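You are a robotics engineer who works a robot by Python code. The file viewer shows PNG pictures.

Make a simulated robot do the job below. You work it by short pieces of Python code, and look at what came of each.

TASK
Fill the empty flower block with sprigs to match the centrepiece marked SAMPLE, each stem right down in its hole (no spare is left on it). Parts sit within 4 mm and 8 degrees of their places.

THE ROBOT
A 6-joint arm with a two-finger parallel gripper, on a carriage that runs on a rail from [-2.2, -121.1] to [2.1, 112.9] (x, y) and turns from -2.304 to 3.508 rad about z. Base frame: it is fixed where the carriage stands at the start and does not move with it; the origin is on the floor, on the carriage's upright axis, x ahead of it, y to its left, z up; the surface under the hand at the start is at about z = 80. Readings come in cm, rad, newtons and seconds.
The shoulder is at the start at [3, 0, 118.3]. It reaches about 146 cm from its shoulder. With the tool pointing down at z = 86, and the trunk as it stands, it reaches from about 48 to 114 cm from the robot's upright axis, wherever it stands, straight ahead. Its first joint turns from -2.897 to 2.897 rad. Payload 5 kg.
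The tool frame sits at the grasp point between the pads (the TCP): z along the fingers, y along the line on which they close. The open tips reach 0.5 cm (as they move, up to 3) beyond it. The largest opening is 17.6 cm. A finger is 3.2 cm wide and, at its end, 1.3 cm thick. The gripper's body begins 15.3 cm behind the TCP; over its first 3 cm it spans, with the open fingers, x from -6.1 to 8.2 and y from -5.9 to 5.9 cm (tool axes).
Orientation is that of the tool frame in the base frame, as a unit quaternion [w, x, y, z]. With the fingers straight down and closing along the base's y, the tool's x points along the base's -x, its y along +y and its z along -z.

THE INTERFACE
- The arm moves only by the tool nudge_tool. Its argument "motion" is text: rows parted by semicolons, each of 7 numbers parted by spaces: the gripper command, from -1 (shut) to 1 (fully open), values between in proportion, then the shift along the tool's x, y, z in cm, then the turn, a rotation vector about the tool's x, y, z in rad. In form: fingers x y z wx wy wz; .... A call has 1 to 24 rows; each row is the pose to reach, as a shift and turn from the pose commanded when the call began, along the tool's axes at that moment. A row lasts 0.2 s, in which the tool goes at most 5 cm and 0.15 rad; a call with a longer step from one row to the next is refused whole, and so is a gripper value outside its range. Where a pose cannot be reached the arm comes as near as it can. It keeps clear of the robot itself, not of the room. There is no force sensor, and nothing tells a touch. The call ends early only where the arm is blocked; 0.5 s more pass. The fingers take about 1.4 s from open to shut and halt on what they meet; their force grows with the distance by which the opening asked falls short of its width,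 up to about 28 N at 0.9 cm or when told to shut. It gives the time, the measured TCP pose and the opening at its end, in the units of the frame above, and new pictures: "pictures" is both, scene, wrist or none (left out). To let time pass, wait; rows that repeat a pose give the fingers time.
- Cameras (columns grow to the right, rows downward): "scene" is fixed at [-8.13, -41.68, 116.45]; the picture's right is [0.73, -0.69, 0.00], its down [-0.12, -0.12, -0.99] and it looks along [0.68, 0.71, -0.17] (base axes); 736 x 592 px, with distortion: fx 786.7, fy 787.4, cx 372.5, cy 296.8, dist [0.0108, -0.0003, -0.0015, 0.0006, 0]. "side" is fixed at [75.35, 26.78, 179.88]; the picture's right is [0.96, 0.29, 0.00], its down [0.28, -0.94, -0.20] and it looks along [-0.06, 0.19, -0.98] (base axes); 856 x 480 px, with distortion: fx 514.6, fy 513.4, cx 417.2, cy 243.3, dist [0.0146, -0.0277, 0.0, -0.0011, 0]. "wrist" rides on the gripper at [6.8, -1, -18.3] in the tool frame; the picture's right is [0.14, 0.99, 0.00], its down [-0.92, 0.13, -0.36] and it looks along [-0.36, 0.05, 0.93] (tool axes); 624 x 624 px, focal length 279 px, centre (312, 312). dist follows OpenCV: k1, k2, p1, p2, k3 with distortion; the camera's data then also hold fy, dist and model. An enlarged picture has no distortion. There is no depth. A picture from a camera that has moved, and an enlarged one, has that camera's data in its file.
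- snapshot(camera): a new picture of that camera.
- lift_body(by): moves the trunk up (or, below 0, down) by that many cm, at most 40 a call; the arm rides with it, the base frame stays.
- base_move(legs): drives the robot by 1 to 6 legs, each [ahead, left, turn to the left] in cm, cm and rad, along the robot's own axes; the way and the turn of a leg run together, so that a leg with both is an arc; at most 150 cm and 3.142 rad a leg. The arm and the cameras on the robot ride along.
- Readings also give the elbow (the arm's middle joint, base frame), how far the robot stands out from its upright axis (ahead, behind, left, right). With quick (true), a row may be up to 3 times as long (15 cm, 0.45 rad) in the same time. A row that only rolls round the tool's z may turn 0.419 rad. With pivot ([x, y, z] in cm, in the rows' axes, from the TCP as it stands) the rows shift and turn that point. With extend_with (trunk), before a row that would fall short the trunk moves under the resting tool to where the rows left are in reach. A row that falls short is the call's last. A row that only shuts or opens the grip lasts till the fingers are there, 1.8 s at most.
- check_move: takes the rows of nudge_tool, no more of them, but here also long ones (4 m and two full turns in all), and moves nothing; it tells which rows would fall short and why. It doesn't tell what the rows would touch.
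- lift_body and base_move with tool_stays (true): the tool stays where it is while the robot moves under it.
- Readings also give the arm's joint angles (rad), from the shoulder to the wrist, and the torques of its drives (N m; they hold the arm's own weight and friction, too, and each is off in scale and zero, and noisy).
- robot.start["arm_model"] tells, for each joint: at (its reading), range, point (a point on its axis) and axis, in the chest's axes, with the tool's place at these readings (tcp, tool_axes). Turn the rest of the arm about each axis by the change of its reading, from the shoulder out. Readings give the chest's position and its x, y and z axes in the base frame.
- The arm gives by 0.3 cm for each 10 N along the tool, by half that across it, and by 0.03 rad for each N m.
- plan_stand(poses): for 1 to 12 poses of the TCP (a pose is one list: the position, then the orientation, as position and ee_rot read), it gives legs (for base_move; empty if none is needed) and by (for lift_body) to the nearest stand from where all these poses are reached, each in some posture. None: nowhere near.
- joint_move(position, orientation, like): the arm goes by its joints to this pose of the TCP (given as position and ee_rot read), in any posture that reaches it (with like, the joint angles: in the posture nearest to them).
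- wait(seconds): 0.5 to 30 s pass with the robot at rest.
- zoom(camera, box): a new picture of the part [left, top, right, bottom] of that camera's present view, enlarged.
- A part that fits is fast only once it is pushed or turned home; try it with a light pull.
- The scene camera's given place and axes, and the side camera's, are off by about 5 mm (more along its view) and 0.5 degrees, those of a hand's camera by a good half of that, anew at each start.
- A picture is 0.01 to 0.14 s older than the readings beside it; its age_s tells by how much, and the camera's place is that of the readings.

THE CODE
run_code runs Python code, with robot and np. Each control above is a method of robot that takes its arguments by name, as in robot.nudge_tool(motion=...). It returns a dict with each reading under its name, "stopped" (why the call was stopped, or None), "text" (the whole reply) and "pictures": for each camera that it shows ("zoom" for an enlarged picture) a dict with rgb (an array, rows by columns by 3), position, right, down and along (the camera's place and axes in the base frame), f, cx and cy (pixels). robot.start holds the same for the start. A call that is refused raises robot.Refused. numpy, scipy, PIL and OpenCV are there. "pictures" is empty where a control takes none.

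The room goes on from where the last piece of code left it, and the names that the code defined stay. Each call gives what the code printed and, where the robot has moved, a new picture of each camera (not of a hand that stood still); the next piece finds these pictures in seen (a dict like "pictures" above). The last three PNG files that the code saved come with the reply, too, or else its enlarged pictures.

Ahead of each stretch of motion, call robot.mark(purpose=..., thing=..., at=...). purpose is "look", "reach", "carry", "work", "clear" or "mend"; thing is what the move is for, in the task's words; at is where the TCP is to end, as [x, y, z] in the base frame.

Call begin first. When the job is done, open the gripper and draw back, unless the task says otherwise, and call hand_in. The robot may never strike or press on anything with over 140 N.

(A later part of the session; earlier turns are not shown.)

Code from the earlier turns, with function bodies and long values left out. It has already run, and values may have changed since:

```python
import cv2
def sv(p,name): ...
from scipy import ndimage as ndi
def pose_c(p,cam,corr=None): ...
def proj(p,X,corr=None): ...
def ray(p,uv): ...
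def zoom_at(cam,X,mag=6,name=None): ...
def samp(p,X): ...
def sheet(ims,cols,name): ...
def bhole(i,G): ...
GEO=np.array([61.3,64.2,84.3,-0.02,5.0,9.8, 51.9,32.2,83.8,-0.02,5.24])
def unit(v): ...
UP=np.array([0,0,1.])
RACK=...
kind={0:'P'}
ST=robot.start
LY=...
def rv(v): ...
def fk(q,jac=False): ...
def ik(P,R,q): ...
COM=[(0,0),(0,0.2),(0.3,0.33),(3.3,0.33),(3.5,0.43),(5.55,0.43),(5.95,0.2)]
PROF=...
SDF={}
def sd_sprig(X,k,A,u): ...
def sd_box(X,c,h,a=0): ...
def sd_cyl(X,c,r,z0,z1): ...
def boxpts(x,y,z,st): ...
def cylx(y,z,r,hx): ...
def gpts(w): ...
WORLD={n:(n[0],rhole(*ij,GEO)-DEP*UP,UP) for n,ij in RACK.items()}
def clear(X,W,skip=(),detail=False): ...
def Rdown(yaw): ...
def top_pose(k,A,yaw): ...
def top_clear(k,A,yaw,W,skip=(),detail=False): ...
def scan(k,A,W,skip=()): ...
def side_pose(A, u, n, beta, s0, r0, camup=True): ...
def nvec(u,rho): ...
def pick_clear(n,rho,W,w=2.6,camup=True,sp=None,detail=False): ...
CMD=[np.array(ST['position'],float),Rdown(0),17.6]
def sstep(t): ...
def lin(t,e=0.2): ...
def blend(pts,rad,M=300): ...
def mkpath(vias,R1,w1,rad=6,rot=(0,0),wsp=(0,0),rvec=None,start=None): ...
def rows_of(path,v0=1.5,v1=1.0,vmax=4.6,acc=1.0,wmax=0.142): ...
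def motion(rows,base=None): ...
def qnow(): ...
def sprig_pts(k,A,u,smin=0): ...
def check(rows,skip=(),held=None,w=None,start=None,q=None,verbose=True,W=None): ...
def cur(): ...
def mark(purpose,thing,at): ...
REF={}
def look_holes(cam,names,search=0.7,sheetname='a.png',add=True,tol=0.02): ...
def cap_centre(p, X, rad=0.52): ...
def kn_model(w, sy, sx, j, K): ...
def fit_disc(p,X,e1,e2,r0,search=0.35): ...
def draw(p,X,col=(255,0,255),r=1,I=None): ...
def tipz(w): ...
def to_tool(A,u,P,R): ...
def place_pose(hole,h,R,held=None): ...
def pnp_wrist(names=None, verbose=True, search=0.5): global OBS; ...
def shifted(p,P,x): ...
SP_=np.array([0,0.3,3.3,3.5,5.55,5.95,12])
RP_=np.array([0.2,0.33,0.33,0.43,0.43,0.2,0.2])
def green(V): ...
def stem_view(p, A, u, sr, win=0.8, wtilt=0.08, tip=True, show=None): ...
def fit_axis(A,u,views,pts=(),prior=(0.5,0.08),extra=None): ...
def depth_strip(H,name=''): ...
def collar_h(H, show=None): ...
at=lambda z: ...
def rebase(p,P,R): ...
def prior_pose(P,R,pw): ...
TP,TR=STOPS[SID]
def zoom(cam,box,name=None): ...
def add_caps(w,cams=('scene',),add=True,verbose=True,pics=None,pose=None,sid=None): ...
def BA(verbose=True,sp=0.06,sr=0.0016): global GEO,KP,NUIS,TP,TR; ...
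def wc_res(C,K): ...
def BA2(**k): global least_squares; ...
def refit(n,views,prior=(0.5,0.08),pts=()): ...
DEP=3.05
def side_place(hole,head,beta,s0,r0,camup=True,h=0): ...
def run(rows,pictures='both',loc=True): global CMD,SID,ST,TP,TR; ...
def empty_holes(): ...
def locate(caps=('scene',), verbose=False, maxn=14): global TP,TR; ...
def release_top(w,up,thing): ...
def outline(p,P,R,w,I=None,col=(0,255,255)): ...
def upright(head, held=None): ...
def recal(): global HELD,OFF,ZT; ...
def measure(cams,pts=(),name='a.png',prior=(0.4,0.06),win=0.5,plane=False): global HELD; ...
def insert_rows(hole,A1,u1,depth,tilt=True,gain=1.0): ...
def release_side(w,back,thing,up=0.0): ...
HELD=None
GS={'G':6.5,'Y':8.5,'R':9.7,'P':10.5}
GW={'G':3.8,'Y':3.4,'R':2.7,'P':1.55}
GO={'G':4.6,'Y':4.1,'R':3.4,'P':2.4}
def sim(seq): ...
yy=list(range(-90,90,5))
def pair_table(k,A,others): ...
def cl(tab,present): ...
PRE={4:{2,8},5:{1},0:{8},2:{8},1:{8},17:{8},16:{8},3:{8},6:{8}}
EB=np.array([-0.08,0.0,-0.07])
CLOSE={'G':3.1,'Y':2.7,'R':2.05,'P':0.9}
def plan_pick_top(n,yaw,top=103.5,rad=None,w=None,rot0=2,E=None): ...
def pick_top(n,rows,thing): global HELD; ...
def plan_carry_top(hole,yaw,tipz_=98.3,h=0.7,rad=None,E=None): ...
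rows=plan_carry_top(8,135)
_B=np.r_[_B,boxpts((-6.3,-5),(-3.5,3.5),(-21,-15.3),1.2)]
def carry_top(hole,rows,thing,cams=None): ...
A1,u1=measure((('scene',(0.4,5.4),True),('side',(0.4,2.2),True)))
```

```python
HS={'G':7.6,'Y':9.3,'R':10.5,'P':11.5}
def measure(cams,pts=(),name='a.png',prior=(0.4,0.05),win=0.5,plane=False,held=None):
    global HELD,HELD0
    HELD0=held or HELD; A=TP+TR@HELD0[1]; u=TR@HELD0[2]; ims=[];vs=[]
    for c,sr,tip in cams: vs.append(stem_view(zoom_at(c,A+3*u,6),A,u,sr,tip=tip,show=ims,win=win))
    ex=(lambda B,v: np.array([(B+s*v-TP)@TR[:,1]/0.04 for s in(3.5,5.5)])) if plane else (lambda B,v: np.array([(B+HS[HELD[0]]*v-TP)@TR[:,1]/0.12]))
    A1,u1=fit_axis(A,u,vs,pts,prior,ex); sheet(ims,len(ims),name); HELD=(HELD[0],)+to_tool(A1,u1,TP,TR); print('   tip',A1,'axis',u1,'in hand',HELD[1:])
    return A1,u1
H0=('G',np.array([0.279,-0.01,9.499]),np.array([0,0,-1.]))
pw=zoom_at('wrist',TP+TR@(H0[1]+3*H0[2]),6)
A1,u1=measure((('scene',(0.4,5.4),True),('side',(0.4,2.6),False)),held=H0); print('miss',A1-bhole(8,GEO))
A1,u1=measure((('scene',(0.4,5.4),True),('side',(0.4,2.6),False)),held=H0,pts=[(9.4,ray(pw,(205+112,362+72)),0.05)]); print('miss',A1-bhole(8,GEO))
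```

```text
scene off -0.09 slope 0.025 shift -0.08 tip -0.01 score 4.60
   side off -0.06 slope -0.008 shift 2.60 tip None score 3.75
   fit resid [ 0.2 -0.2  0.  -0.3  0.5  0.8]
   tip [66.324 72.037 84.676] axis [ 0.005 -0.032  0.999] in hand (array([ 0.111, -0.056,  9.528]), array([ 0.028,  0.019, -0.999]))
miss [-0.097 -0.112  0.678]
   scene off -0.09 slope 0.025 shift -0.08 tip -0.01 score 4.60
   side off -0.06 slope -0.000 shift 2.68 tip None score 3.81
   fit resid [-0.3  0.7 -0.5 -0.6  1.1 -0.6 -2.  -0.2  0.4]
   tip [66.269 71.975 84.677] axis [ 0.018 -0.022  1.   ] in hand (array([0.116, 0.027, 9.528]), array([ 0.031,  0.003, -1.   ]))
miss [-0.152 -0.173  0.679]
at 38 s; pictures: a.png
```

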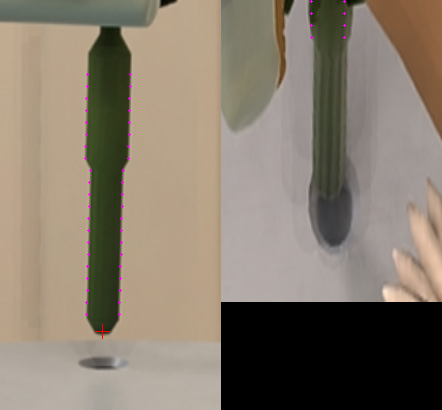

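```python
from scipy.optimize import minimize
def stem_view(p,A,u,sr,win=0.8,wtilt=0.08,tip=True,show=None):
    o,_=pose_c(p,p['cam']); v=unit(A+np.mean(sr)*u-o); w=unit(np.cross(v,u)); cosv=abs(v@u); fs=np.sqrt(1-cosv**2)
    ds=0.04; ss=np.arange(-1.5-0.35*cosv/fs,sr[1]+1.2,ds); ws=np.arange(-2.2,2.2001,0.02)
    V=samp(p,A+ss[:,None,None]*u+ws[None,:,None]*w); g=np.clip(green(V)+1,-3,4); Lm=np.log(V.mean(-1)+10)
    E=np.abs(ndi.gaussian_filter(Lm,(1.5,1.2),order=(0,1))); E=np.tanh(E/0.08); dg=ndi.gaussian_filter(g,(1.5,1.5),order=(0,1))
    def at(I,s,x): return ndi.map_coordinates(I,[(s-ss[0])/ds,(x-ws[0])/0.02],order=1,mode='nearest')
    S=np.arange(sr[0],sr[1],0.06); sm=S.mean(); free=sr[0]<3.1 and sr[1]>3.8 and fs>0.6
    def score(x):
        c=x[0]+x[1]*(S-sm); r=np.interp(S,SP_,RP_); s_=S+x[2]
        return (at(E,s_,c-r)+at(E,s_,c+r)+np.clip(at(dg,s_,c-r),-.5,.7)+np.clip(-at(dg,s_,c+r),-.5,.7)+0.1*(at(g,s_,c)+at(g,s_,c-r*.6)+at(g,s_,c+r*.6))).mean()-(0.05 if free else 20)*x[2]**2
    best=max(((score([a,b,0]),a,b) for a in np.arange(-win,win+1e-6,0.04) for b in np.arange(-wtilt,wtilt+1e-6,0.02)))
    m=minimize(lambda x:-score(x),[best[1],best[2],0],method='Nelder-Mead',options=dict(initial_simplex=np.array([best[1],best[2],0])+np.array([[0,0,0],[.03,0,0],[0,.01,0],[0,0,.15]]),xatol=1e-3,fatol=1e-4))
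    a,b,sh=m.x; st=None
    if tip:
        sx=ss[(ss<1.3)]; c=a+b*(sx-sm-sh); prof=np.mean([at(g,sx,c+d) for d in(-.1,0,.1)],0); lm=np.mean([at(Lm,sx,c+d) for d in(-.1,0,.1)],0)
        d=ndi.gaussian_filter1d(prof,1.5/fs,order=1)-(3 if fs>0.6 else 0.5)*ndi.gaussian_filter1d(lm,1.5/fs,order=1); st=sx[np.argmax(d)]+max(0.2*cosv/fs,0.33*cosv/fs-0.3)
    pts=[A+(s+sh)*u+(a+b*(s-sm))*w for s in sr]
    res=dict(p=p,line=[ray(p,proj(p,X)) for X in pts],tip=None if st is None else ray(p,proj(p,A+st*u+(a+b*(st-sm-sh))*w)),a=a,b=b,sh=sh,st=st,score=-m.fun,sr=sr)
    if show is not None:
        I=np.ascontiguousarray(cv2.resize(V.astype(np.uint8),None,fx=1,fy=2,interpolation=cv2.INTER_LINEAR))
        for s in S[::4]:
            for sg in(-1,1): cv2.circle(I,(int(round((a+b*(s-sm)+sg*np.interp(s,SP_,RP_)-ws[0])/0.02)),int(round((s+sh-ss[0])/0.02))),1,(255,0,255),-1)
        if st is not None: cv2.drawMarker(I,(int(round((a+b*(st-sm-sh)-ws[0])/0.02)),int(round((st-ss[0])/0.02))),(255,0,0),cv2.MARKER_CROSS,14,1)
        show.append(I[::-1])
    print('  ',p['cam'],'off %.2f slope %.3f shift %.2f tip %s score %.2f'%(a,b,sh,None if st is None else round(st,2),-m.fun))
    return res
A1,u1=measure((('scene',(0.4,5.4),True),('side',(0.4,2.8),True)),held=H0,pts=[(9.4,ray(pw,(205+112,362+72)),0.05)]); m=A1-bhole(8,GEO); print('miss',m)
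def seat_top(hole,A1,u1,thing,depth=3.1):
    global HELD
    rows=insert_rows(hole,A1,u1,depth); check(rows,w=ST['grip_width'])
    mark('carry',thing,rows[-1][0]); run(rows,pictures='both')
    c=collar_h(bhole(hole,GEO)); print('held depth',c); return c[0][2]
def finish_top(hole,thing):
    global HELD
    k=HELD[0]; release_top(ST['grip_width']+0.9,PROF[k][-1][0]-GS[k]+0.8,thing); HELD=None; WORLD['B%d'%hole]=(k,bhole(hole,GEO)-DEP*UP,UP)
    print('depth',collar_h(bhole(hole,GEO))); sv(zoom_at('scene',bhole(hole,GEO)+5*UP,5),'b.png')
if np.hypot(*m[:2])<0.35:
    d=seat_top(8,A1,u1,'green sprig')
    if d<-2.8: finish_top(8,'green sprig')
```

```text
scene off -0.08 slope 0.027 shift -0.05 tip -0.01 score 4.59
   side off -0.03 slope 0.000 shift 0.01 tip 0.24 score 2.98
   fit resid [ 0.1  0.8 -0.7 -0.6  0.5  0.7 -0.7 -1.4 -0.1  0.1]
   tip [66.332 72.053 84.644] axis [ 0.013 -0.029  0.999] in hand (array([ 0.105, -0.073,  9.56 ]), array([ 0.033,  0.011, -0.999]))
miss [-0.089 -0.095  0.646]
7 rows; hand: B7:2.4 B7:2.3 B7:2.1 B7:2.1 B7:2.1 B7:2.1 B7:2.1
  q end [-0.86  1.    1.24 -0.04  0.91 -1.47] limit margin [2.   1.06 1.19 2.83 1.05 1.5 ] max dq [0.01 0.01 0.03 0.03 0.03 0.03]
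t 40.0 stopped None pos [66.19 72.63 90.46] err [-0.13 -0.08 -0.03] rot err [-0.003  0.003 -0.004] w 3.96 tq [0.46, -80.46, -0.99, -22.09, -0.34, -1.65, -0.14]
held depth (array([-0.089, -0.026, -2.894]), np.float64(0.16))
t 41.5 stopped None pos [66.11 72.82 94.72] err [-0.21  0.11 -0.02] rot err [-0.     0.    -0.005] w 4.78 tq [0.82, -81.57, -2.33, -22.33, -0.43, -0.7, -0.33]
depth (array([-0.001,  0.   , -3.023]), np.float64(0.16))
at 42 s; pictures: scene, wrist, side, a.png, b.png
```

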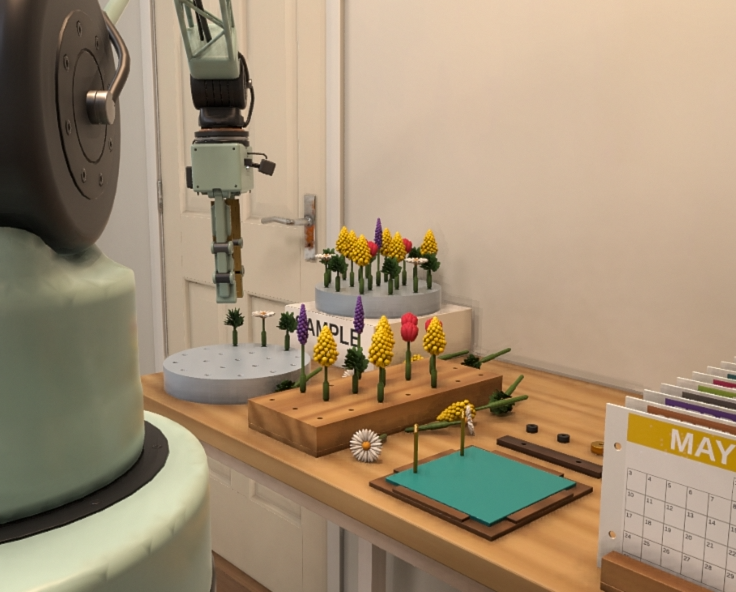

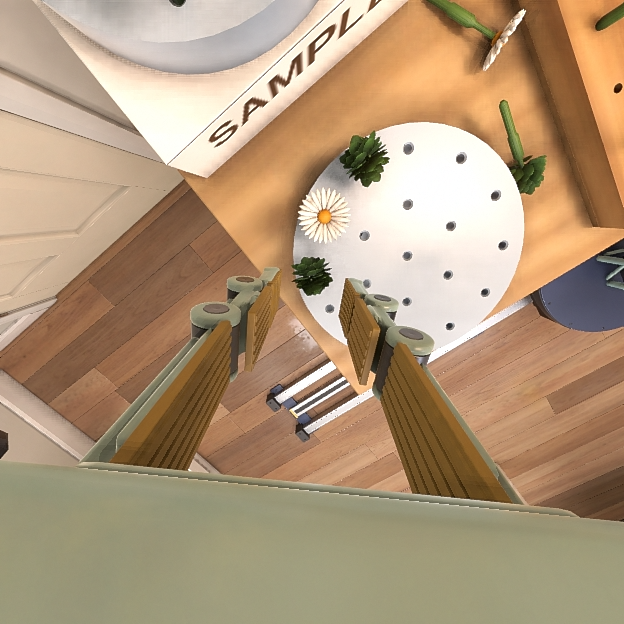

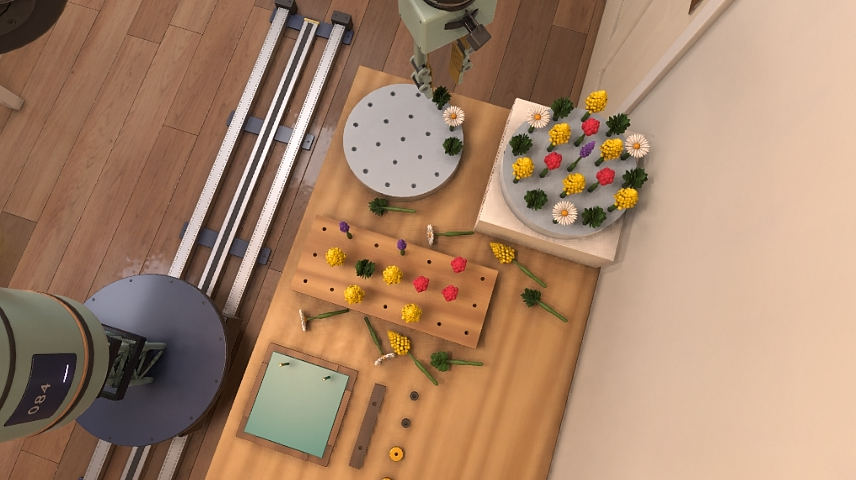

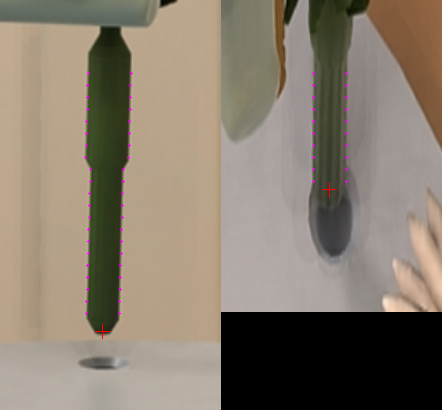

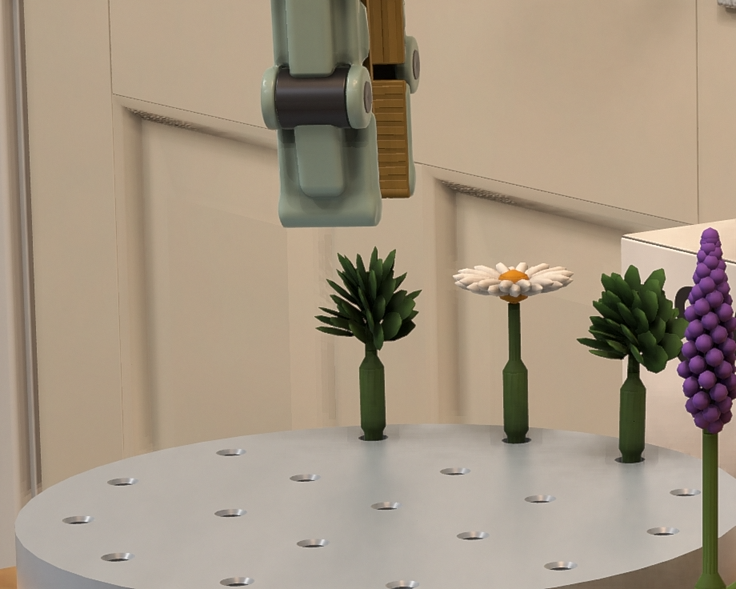

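```python
EB=np.array([-0.15,0.02,-0.03])
rows=plan_pick_top('Y2',95)
pick_top('Y2',rows,'yellow sprig in the rack')
assert 2.9<ST['grip_width']<3.8
rows=plan_carry_top(17,90,E=EB)
```

```text
16 rows; hand: B8:2.5 B8:4.9 S11:5.9 S11:6.0 S11:6.1 S11:6.2 S11:6.2 S11:6.2 P2:4.2 P2:4.0 P2:4.4 Y2:3.5 Y2:1.7 Y2:0.7 Y2:0.3 Y2:0.2
  q end [-0.48  0.67  2.04  0.    0.43 -1.17] limit margin [2.   1.1  0.52 2.83 0.98 1.53] max dq [0.05 0.06 0.1  0.   0.06 0.05]
t 45.6 stopped None pos [62.78 31.44 92.47] err [ 0.03 -0.1   0.16] rot err [0.001 0.002 0.001] w 3.78 tq [-0.44, -57.37, -2.31, -13.43, -0.14, -1.28, -0.4]
locate 11 holes 4 caps; shift [-0.03 -0.01 -0.04] [-0.001  0.     0.001] rms 0.34 | true-cmd [-0.   -0.11  0.12] [0.    0.002 0.002]
('Y', array([-0.138,  0.117, 11.507]), array([-0.   ,  0.002, -1.   ]))
16 rows; hand: G3:2.2 Y3:2.5 Y3:3.3 Y3:4.5 Y3:7.0 rack:20.1 S13:8.5 S13:8.5 S3:8.5 S3:8.4 S3:8.0 S3:6.9 S11:6.0 S11:5.9 B18:4.7 B18:3.6
  held: rack:-2.0 rack:-1.2 rack:1.0 G3:2.8 G3:3.8 G3:5.5 Y3:5.0 P2:2.7 P2:3.3 S12:6.1 S12:6.0 B18:5.8 B18:3.4 B18:2.8 block:2.0 block:0.7
  q end [-0.72  0.84  1.48  0.    0.82 -0.85] limit margin [2.15 1.22 0.53 2.86 1.06 1.82] max dq [0.04 0.06 0.09 0.   0.08 0.06]
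at 46 s; pictures: scene, wrist, side, a.png
```

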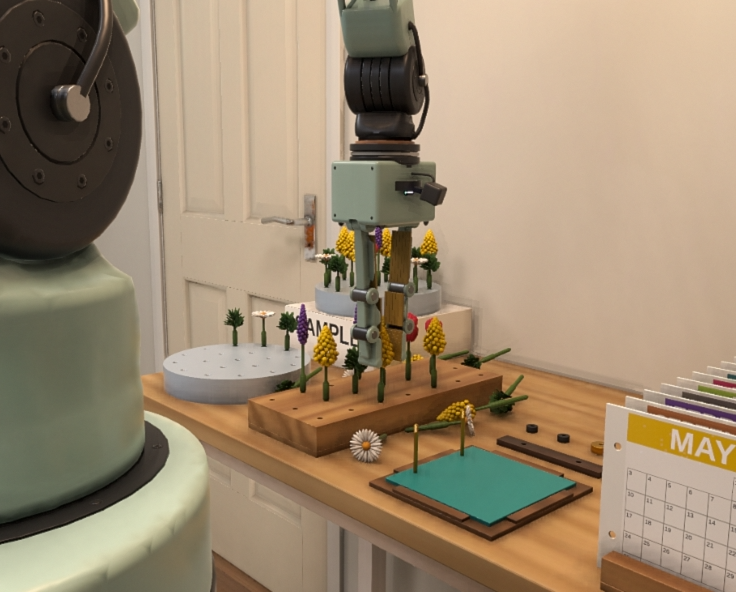

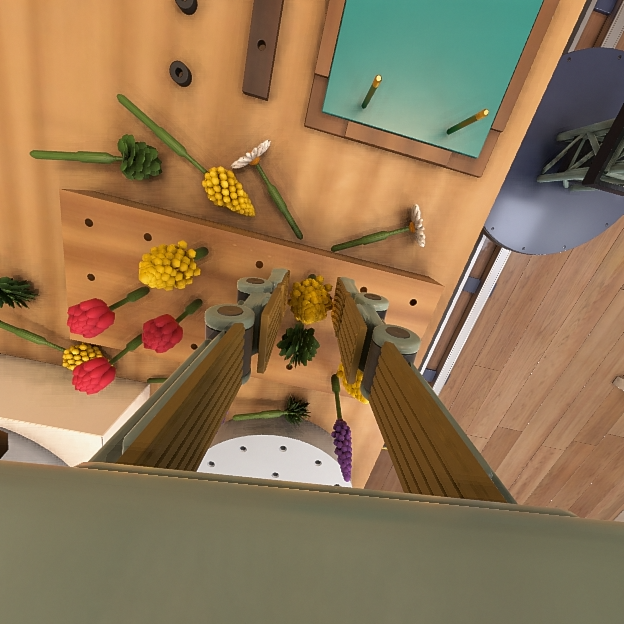

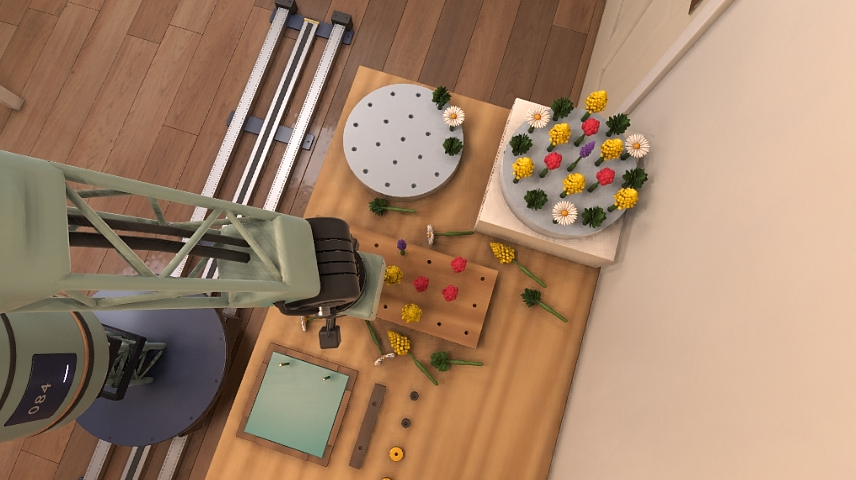

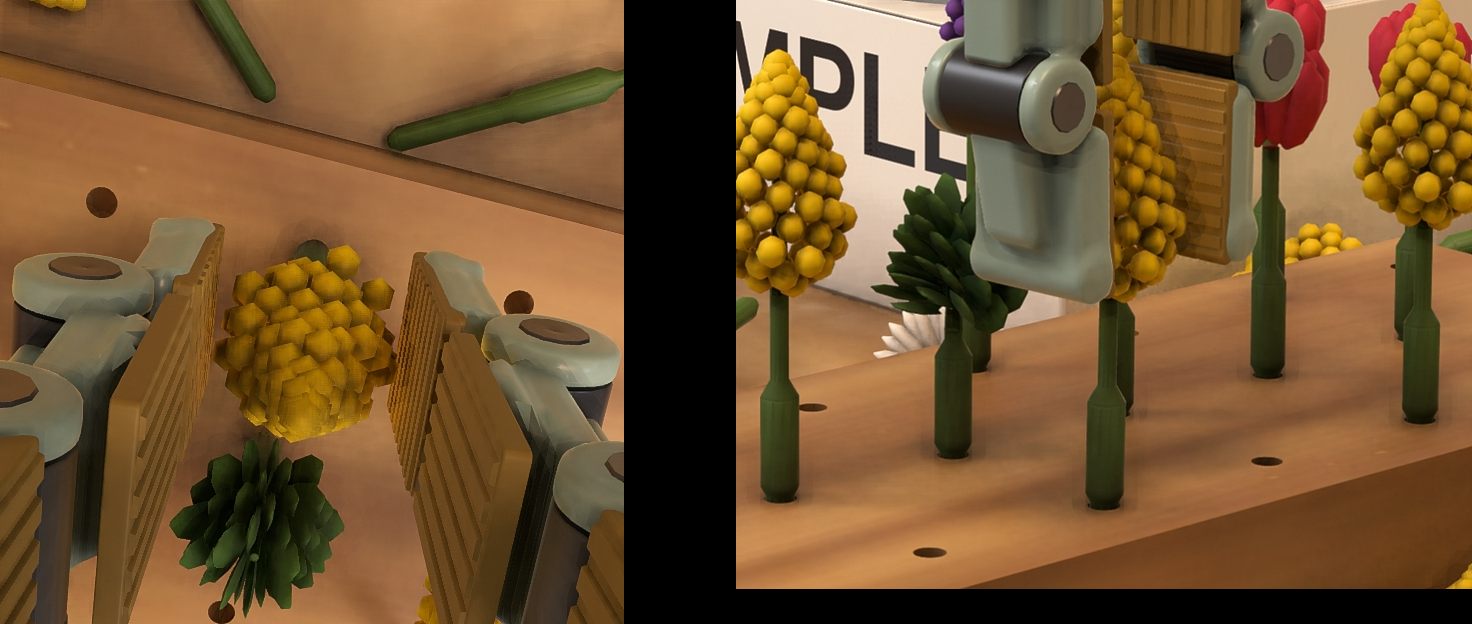

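```python
GO['Y']=4.5; GW['Y']=3.75; CLOSE['Y']=3.0
def mk_sdf(k):
    pr=np.array(PROF[k]); poly=np.r_[pr,pr[::-1]*[1,-1]]; M=np.zeros((800,1400),np.uint8)
    cv2.fillPoly(M,[np.round((poly+[6,8])*50).astype(np.int32)],1); SDF[k]=(ndi.distance_transform_edt(1-M)-ndi.distance_transform_edt(M))/50
PROF['Y']=COM+[(8.0,0.2),(8.05,0.7),(8.6,1.5),(9.3,1.88),(10.3,1.7),(12,0.95),(13.55,0.25),(13.55,0)]; mk_sdf('Y')
ims=[]
for n in('DC','YA','GB'):
    k,A,u=WORLD[n]; sr=(0.4,7.3) if k!='G' else (0.4,5.8)
    REF[n].append(zoom_at('wrist',A+4*u,4.5))
    refit(n,[(REF[n][1],sr,True),(REF[n][3],sr,True),(REF[n][0],(0.4,5.5) if n!='GB' else (0.4,4),True)])
sheet(ims,9,'c.png')
carry_top(17,rows,'yellow sprig')
H0=HELD
A1,u1=measure((('scene',(0.4,7.3),True),('side',(0.4,2.8),False))); m=A1-bhole(17,GEO); print('miss',m)
```

```text
side off -0.23 slope -0.005 shift 0.08 tip 0.06 score 3.27
   wrist off -0.20 slope -0.003 shift 0.04 tip 0.03 score 3.73
   scene off 0.05 slope 0.025 shift 0.04 tip 0.01 score 2.60
   fit resid [ 0.5  0.1 -0.7 -0.5 -0.1  0.1  0.2 -0.   0.6]
DC [64.454 28.679 80.38 ] [ 0.672 -0.716  0.189] moved [ 0.17  0.12 -0.04] elev 10.9 head -46.8
   side off 0.23 slope -0.008 shift -0.01 tip 0.0 score 4.10
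   wrist off 0.22 slope -0.009 shift -0.01 tip -0.02 score 4.12
   scene off 0.13 slope 0.028 shift 0.14 tip 0.09 score 2.91
   fit resid [-0.1 -1.1 -0.5 -0.   1.2  0.9  0.3 -0.4 -0.3]
YA [80.935 20.793 83.502] [-0.857  0.495 -0.143] moved [ 0.16  0.21 -0.05] elev -8.2 head 150.0
   side off 0.09 slope -0.009 shift -0.13 tip -0.1 score 3.98
   wrist off 0.10 slope -0.014 shift -0.20 tip -0.06 score 4.28
   scene off 0.08 slope 0.041 shift -0.01 tip 0.22 score 3.62
   fit resid [ 0.2  0.2 -0.3  0.1 -0.1  1.2  0.  -0.1 -1.1]
GB [87.674 26.634 84.085] [-0.936 -0.203 -0.288] moved [ 0.1   0.14 -0.14] elev -16.7 head -167.7
t 49.2 stopped None pos [69.87 58.76 96.16] err [-0.16  0.21 -0.08] rot err [ 0.001 -0.002  0.   ] w 3.78 tq [-1.51, -74.0, -2.03, -20.77, -0.13, -1.02, -0.57]
locate 12 holes 4 caps; shift [-0.04 -0.01 -0.02] [-0.002 -0.     0.001] rms 0.37 | true-cmd [-0.2  0.2 -0.1] [-0.001 -0.002  0.001]
   scene off 0.03 slope 0.002 shift 0.00 tip -0.01 score 3.22
   side off -0.01 slope 0.017 shift -0.00 tip None score 1.27
   fit resid [-0.   0.  -0.   0.1 -0.   0.2]
   tip [69.711 58.809 84.631] axis [0.011 0.016 1.   ] in hand (array([-0.062,  0.143, 11.5  ]), array([-0.016, -0.013, -1.   ]))
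miss [-0.055  0.097  0.633]
at 49 s; pictures: scene, wrist, side, c.png, b.png, a.png
```

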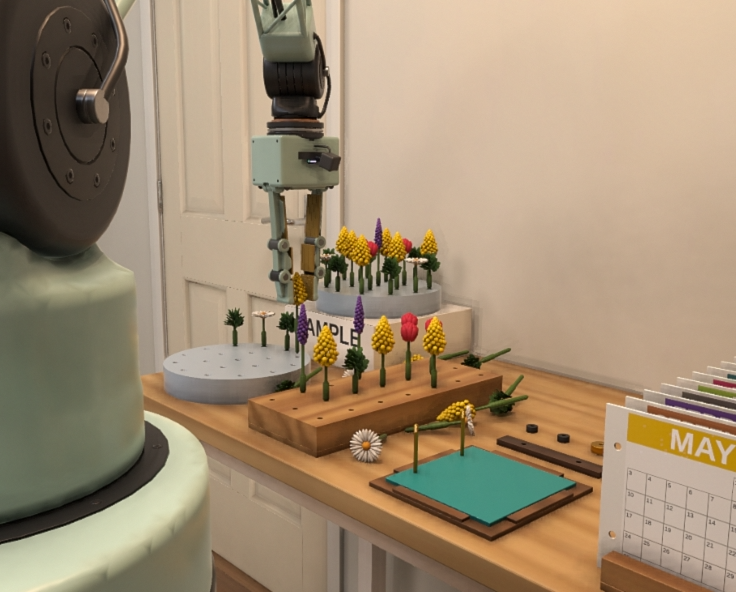

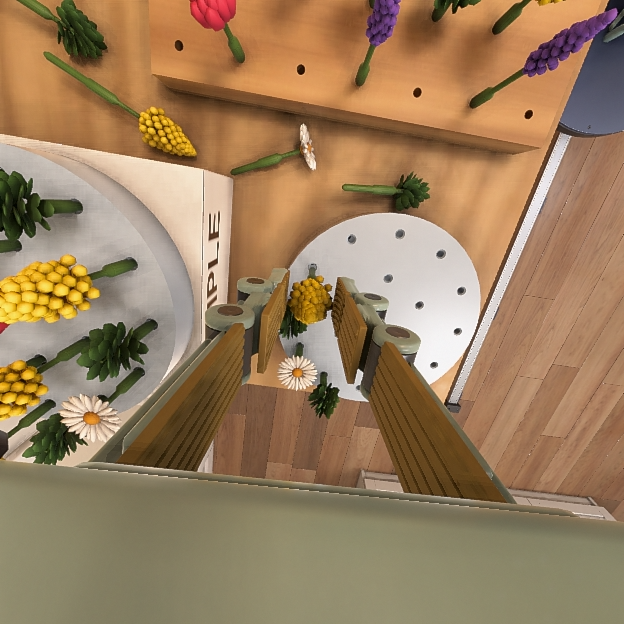

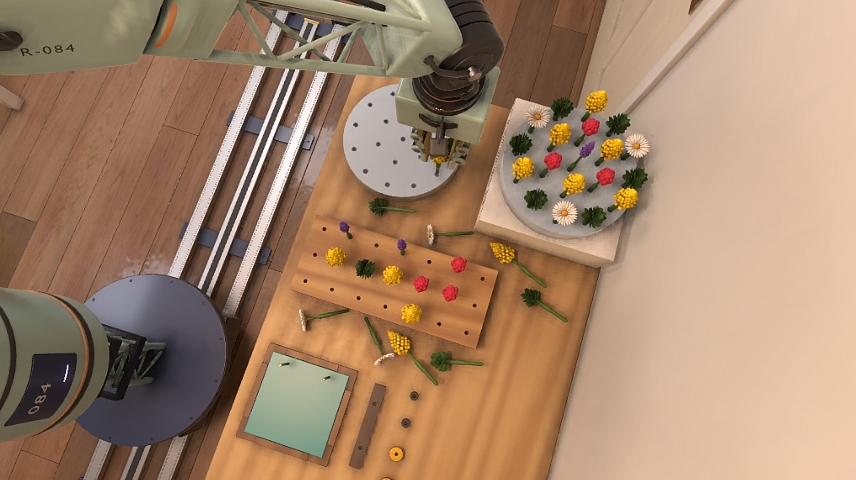

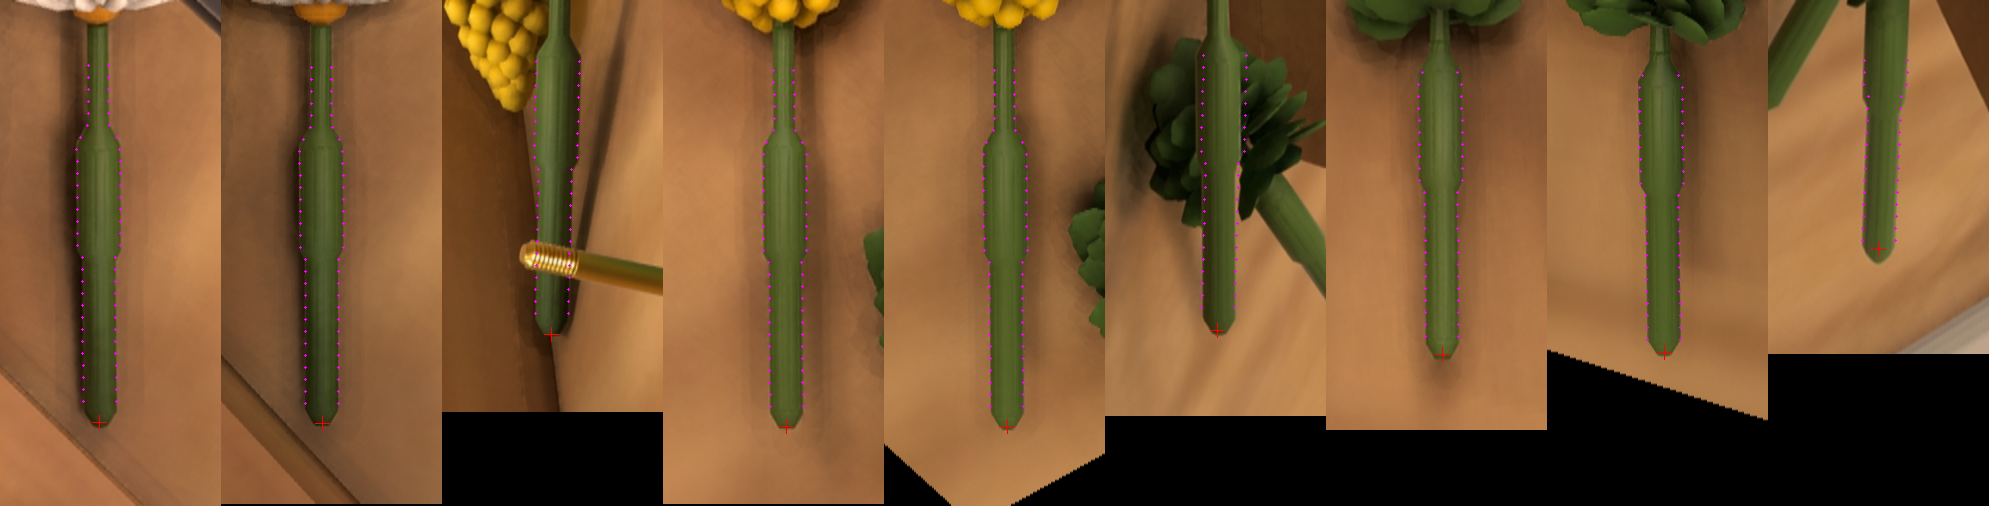

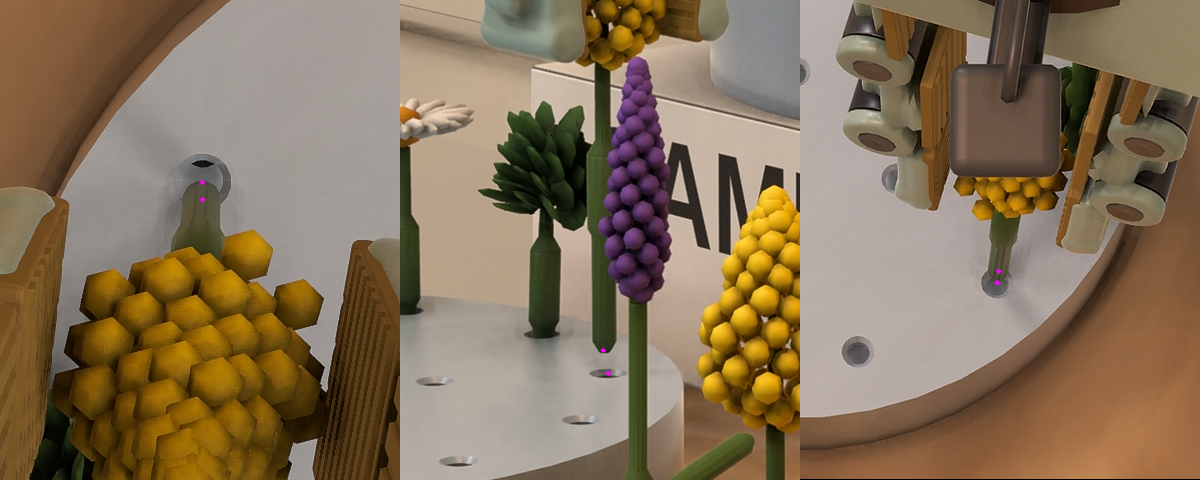

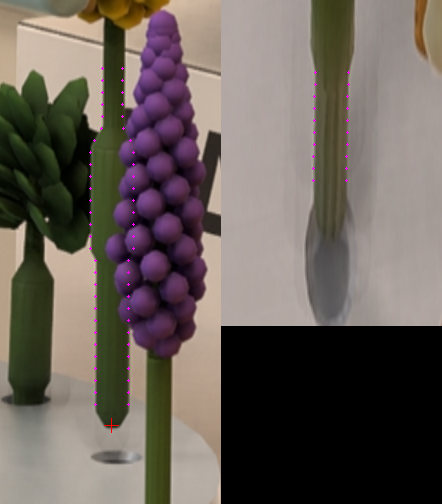

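```python
ims=[]
for n in('YB','GC'):
    k,A,u=WORLD[n]; sr=(0.4,7.3) if k!='G' else (0.4,5.8)
    REF[n].append(zoom_at('wrist',A+4*u,4.5))
    refit(n,[(REF[n][1],sr,True),(REF[n][0],(0.4,5.0),True)]+([(REF[n][3],sr,True)] if n=='YB' else [(REF[n][2],sr,True)]))
sheet(ims,9,'c.png')
def insert_rows(hole,A1,u1,depth,tol=0.022):
    H=bhole(hole,GEO); h=A1[2]-H[2]; P,R,w=CMD
    ax=np.cross(u1,UP); ax=ax*0.8 if np.linalg.norm(ax)>tol else np.zeros(3)
    D=rv(ax); R2=D@R; P2=A1+D@(P-A1)+np.r_[(H-A1+0.3*np.clip(TP-P-EB,-.25,.25))[:2],0]
    hs=[min(0.4,h-0.1),0.0,-0.5,-1.2]+([-2.0,-depth+0.4,-depth] if depth>2.7 else [-(depth+1.2)/2-0.1,-depth])
    return [(P2+UP*(x-h),R2,w) for x in hs]
d=seat_top(17,A1,u1,'yellow sprig')
if d<-2.75: finish_top(17,'yellow sprig')
```

```text
side off 0.23 slope 0.003 shift -0.06 tip -0.03 score 3.70
   scene off -0.01 slope -0.039 shift 0.02 tip 0.08 score 3.42
   wrist off 0.26 slope 0.006 shift 0.06 tip -0.02 score 4.27
   fit resid [ 0.4 -0.3  0.2 -0.2  0.1 -0.3 -0.3  0.3 -0. ]
YB [95.297 43.556 83.564] [-0.886  0.426 -0.183] moved [0.11 0.2  0.02] elev -10.5 head 154.3
   side off 0.22 slope 0.010 shift -0.07 tip -0.04 score 4.12
   scene off 0.07 slope -0.018 shift 0.07 tip 0.11 score 3.84
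   wrist off 0.17 slope -0.001 shift -0.01 tip -0.0 score 4.19
   fit resid [ 0.4  0.4  0.6 -0.1  0.6 -0.9 -0.3 -0.8  0.3]
GC [100.391  38.407  84.122] [-0.887  0.358 -0.291] moved [0.07 0.18 0.04] elev -16.9 head 158.0
7 rows; hand: B18:3.5 B18:3.3 B18:3.0 B18:2.6 B18:2.2 B18:1.9 B18:1.7
  q end [-0.72  0.88  1.49  0.    0.77 -0.85] limit margin [2.14 1.18 1.08 2.86 1.19 2.15] max dq [0.   0.01 0.   0.   0.01 0.01]
t 50.9 stopped None pos [69.96 58.46 92.49] err [-0.12 -0.05 -0.01] rot err [-0.002  0.002  0.001] w 3.78 tq [0.3, -74.55, -2.15, -20.01, -0.4, -1.92, -0.07]
held depth (array([ 0.058,  0.008, -3.05 ]), np.float64(0.13))
t 52.4 stopped None pos [70.07 58.54 98.13] err [-0.    0.03 -0.22] rot err [-0. -0. -0.] w 4.68 tq [-0.81, -73.67, -2.81, -21.71, -0.02, -1.06, -0.23]
depth (array([ 0.105,  0.032, -3.065]), np.float64(0.13))
at 52 s; pictures: scene, wrist, side, c.png, b.png
```

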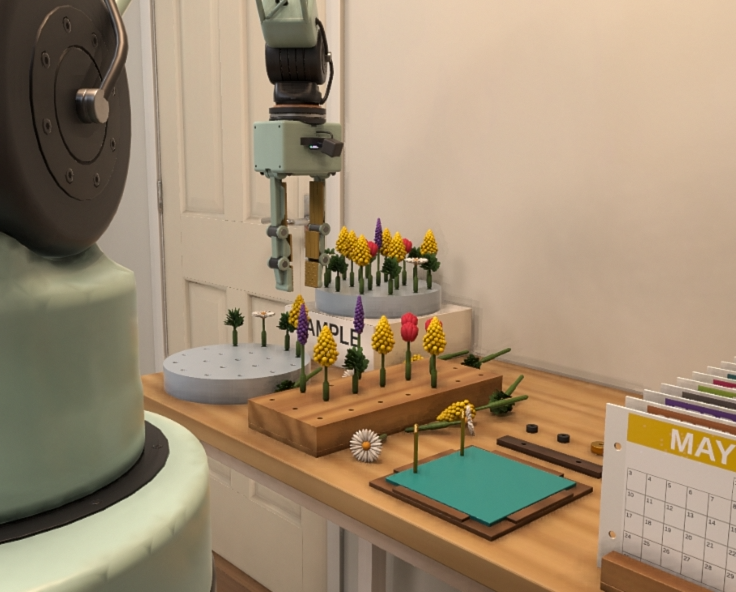

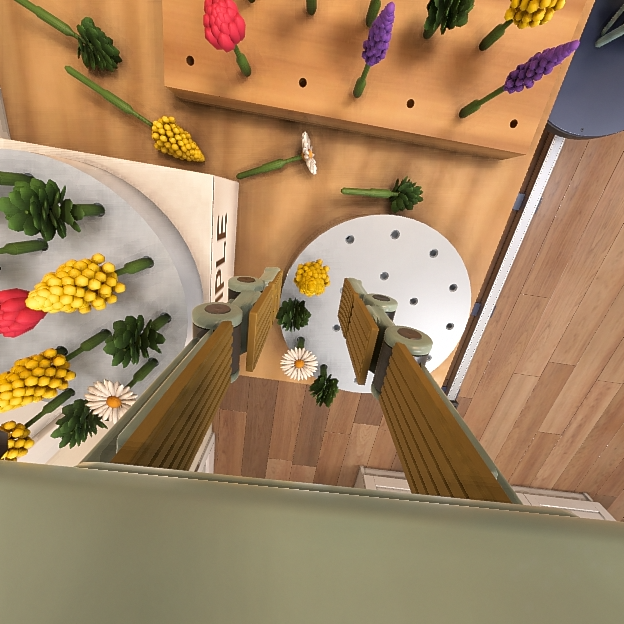

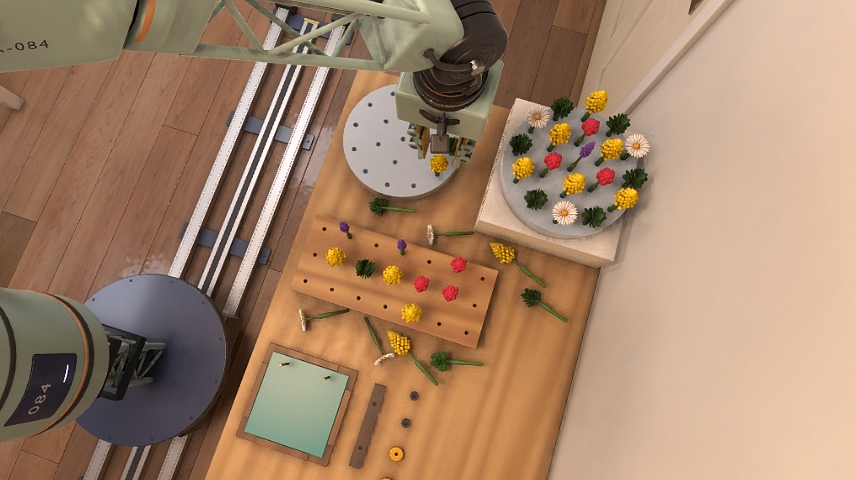

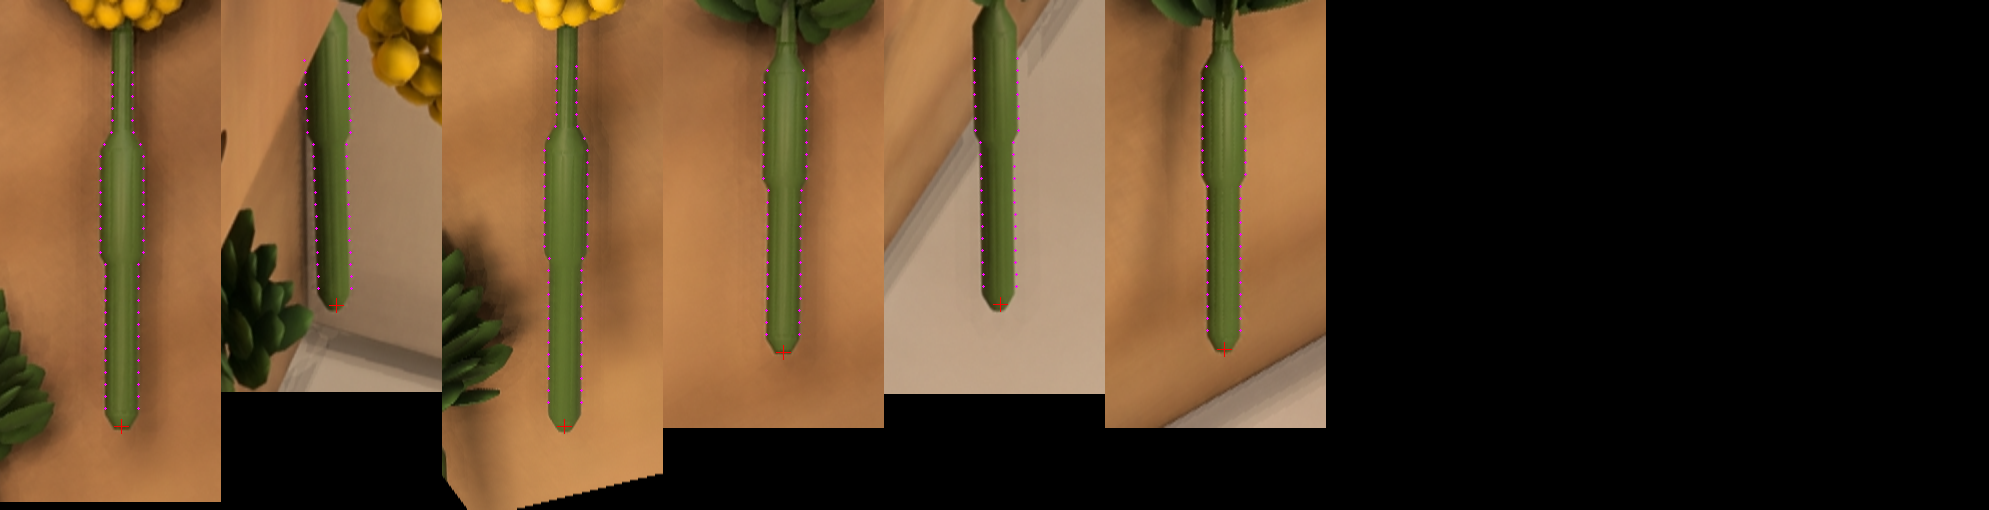

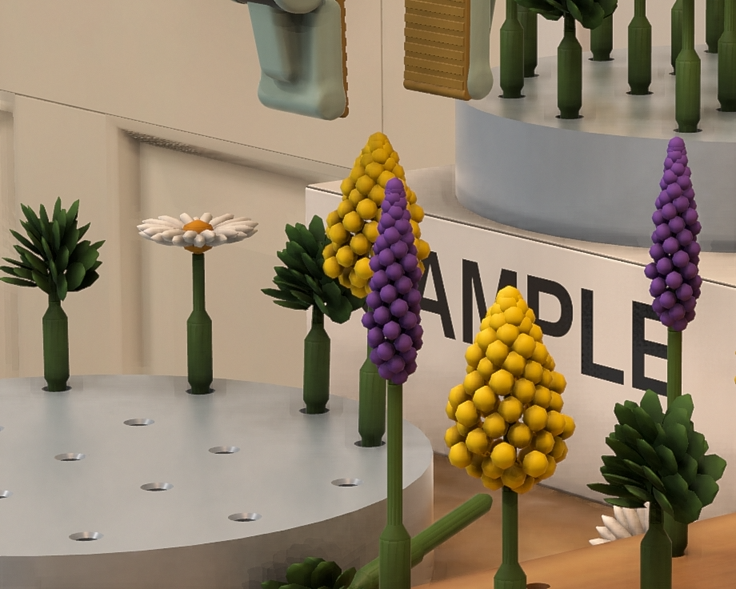

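```python
def replan(y0,excl=('P2',)):
    TG=[h for h in(8,17,16,1,2,3,4,5,6,0) if 'B%d'%h not in WORLD]; have={n for n in WORLD if n[0]=='B'}
    FIN={'B%d'%h:(kind[h],bhole(h,GEO)-DEP*UP,UP) for h in TG}; FIN.update({n:WORLD[n] for n in have})
    PT_={h:pair_table(kind[h],FIN['B%d'%h][1],FIN) for h in TG}
    RS=[n for n in RACK if n in WORLD]; RT_={n:pair_table(n[0],WORLD[n][1],{m:WORLD[m] for m in RS}) for n in RS}
    beam=[(0,(),frozenset(),frozenset(),y0)]
    for step in range(len(TG)):
        nb={}
        for cost,seq,hs,ns,yp in beam:
            for h in TG:
                if h in hs or not (PRE.get(h,set())&set(TG))<=hs: continue
                cb=cl(PT_[h],{'B%d'%x for x in hs}|have)
                for n in RS:
                    if n in ns or n[0]!=kind[h] or n in excl: continue
                    ca=cl(RT_[n],set(RS)-ns); Y=np.array(yy+[y+180 for y in yy]); ok=(Y>=-30)&(Y<=160); Y=Y[ok]; a=np.r_[ca,ca][ok]; b=np.r_[cb,cb][ok]
                    vis=(np.maximum(np.abs(Y-95)-45,0)/100 if kind[h]=='G' else 0)
                    C=(np.exp(-a/0.25)*10+np.abs(Y-yp)/300)[:,None]+(np.exp(-b/0.25)*10+vis)[None,:]+np.abs(Y[:,None]-Y[None,:])/300
                    i,j=np.unravel_index(np.argmin(C),C.shape); key_=(hs|{h},ns|{n}); c=cost+C[i,j]
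                    if key_ not in nb or nb[key_][0]>c: nb[key_]=(c,seq+((n,int(Y[i]),round(float(a[i]),2),h,int(Y[j]),round(float(b[j]),2)),),hs|{h},ns|{n},Y[j])
        beam=sorted(nb.values(),key=lambda t:t[0])[:2500]
    for s_ in beam[0][1]: print('  ',s_)
    return list(beam[0][1])
PLAN=replan(90)
# room for the later side picks with either purple left as the spare
for spare in('P1','P2'):
    W={n:v for n,v in WORLD.items() if n in LY or n==spare}; W.update({'B%d'%h:(kind[h],bhole(h,GEO)-DEP*UP,UP) for h in(0,1,2,3,4,5,6,7,8,16,17,18)})
    print(spare,'DD',pick_clear('DD',0,W,2.0,detail=True))
    for rho in(-25,-15,-5): print('   GA',rho,pick_clear('GA',rho,W,1.5,sp=(88,2.95,0.7),detail=True))
sv(np.zeros((8,8,3),np.uint8),'a.png')
```

```text
('R3', 110, 1.2, 6, 135, 1.2)
   ('G3', 155, 1.2, 16, 65, 1.2)
   ('Y1', 55, 1.2, 1, 55, 0.64)
   ('Y4', 55, 1.2, 5, 5, 1.19)
   ('R1', -10, 1.2, 2, -10, 1.2)
   ('R2', -10, 1.2, 4, -10, 1.2)
   ('Y3', 45, 1.2, 3, 55, 1.18)
   ('P1', 55, 1.2, 0, 55, 0.91)
P1 DD [('table', 0.06), ('rack', 0.32), ('box', 3.47), ('GA', 3.88)]
   GA -25 [('block', 0.1), ('P1', 0.23), ('rack', 0.74), ('table', 0.82)]
   GA -15 [('block', 0.08), ('P1', 0.16), ('table', 1.02), ('rack', 1.31)]
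   GA -5 [('block', -0.07), ('P1', 0.75), ('table', 1.26), ('B16', 1.57)]
P2 DD [('table', 0.06), ('rack', 0.32), ('P2', 2.79), ('box', 3.47)]
   GA -25 [('block', 0.1), ('rack', 0.74), ('table', 0.82), ('B16', 2.49)]
   GA -15 [('block', 0.08), ('table', 1.02), ('rack', 1.31), ('B16', 1.97)]
   GA -5 [('block', -0.07), ('table', 1.26), ('B16', 1.57), ('rack', 2.02)]
at 52 s; pictures: a.png
```

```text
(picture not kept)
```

```python
EB=np.array([-0.12,0.02,-0.02]); GO['R']=3.6
rows=plan_pick_top('R3',110)
pick_top('R3',rows,'red sprig in the rack')
assert 2.3<ST['grip_width']<3.2
rows=plan_carry_top(6,135,E=EB,tipz_=97.5)
```

```text
10 rows; hand: B17:2.6 B17:4.2 B17:5.9 S11:6.2 S15:6.0 R3:5.6 R3:3.0 R3:1.1 R3:0.5 R3:0.4
  q end [-0.5   0.84  1.57  0.    0.74 -1.42] limit margin [2.15 1.22 1.   2.86 1.11 1.59] max dq [0.05 0.02 0.02 0.   0.04 0.14]
t 55.7 stopped None pos [78.46 41.46 93.51] err [-0.03 -0.2   0.04] rot err [-0.002  0.    -0.   ] w 3.17 tq [0.11, -70.03, -2.45, -19.12, 0.05, -0.83, -0.05]
locate 14 holes 2 caps; shift [-0.04  0.12  0.05] [ 0.001 -0.     0.   ] rms 0.2 | true-cmd [-0.06 -0.08  0.1 ] [-0.001 -0.     0.   ]
('R', array([-0.13 ,  0.016, 12.633]), array([ 0.001,  0.   , -1.   ]))
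14 rows; hand: R2:1.8 R2:2.1 R2:3.5 S15:5.9 S5:6.6 S0:7.7 S0:7.9 S0:7.9 S3:8.3 S3:7.5 S11:6.3 B17:4.4 B17:3.0 B17:2.4
  held: rack:-1.9 rack:-1.1 rack:1.3 R2:3.5 R2:4.1 S14:6.0 S14:6.0 S12:6.0 B17:2.9 B17:2.1 B17:2.6 B17:2.5 block:2.1 block:0.7
  q end [-0.77  0.81  1.51  0.    0.82 -1.59] limit margin [2.09 1.23 1.   2.86 1.02 1.41] max dq [0.05 0.04 0.03 0.   0.06 0.04]
at 56 s; pictures: scene, wrist, side, a.png
```

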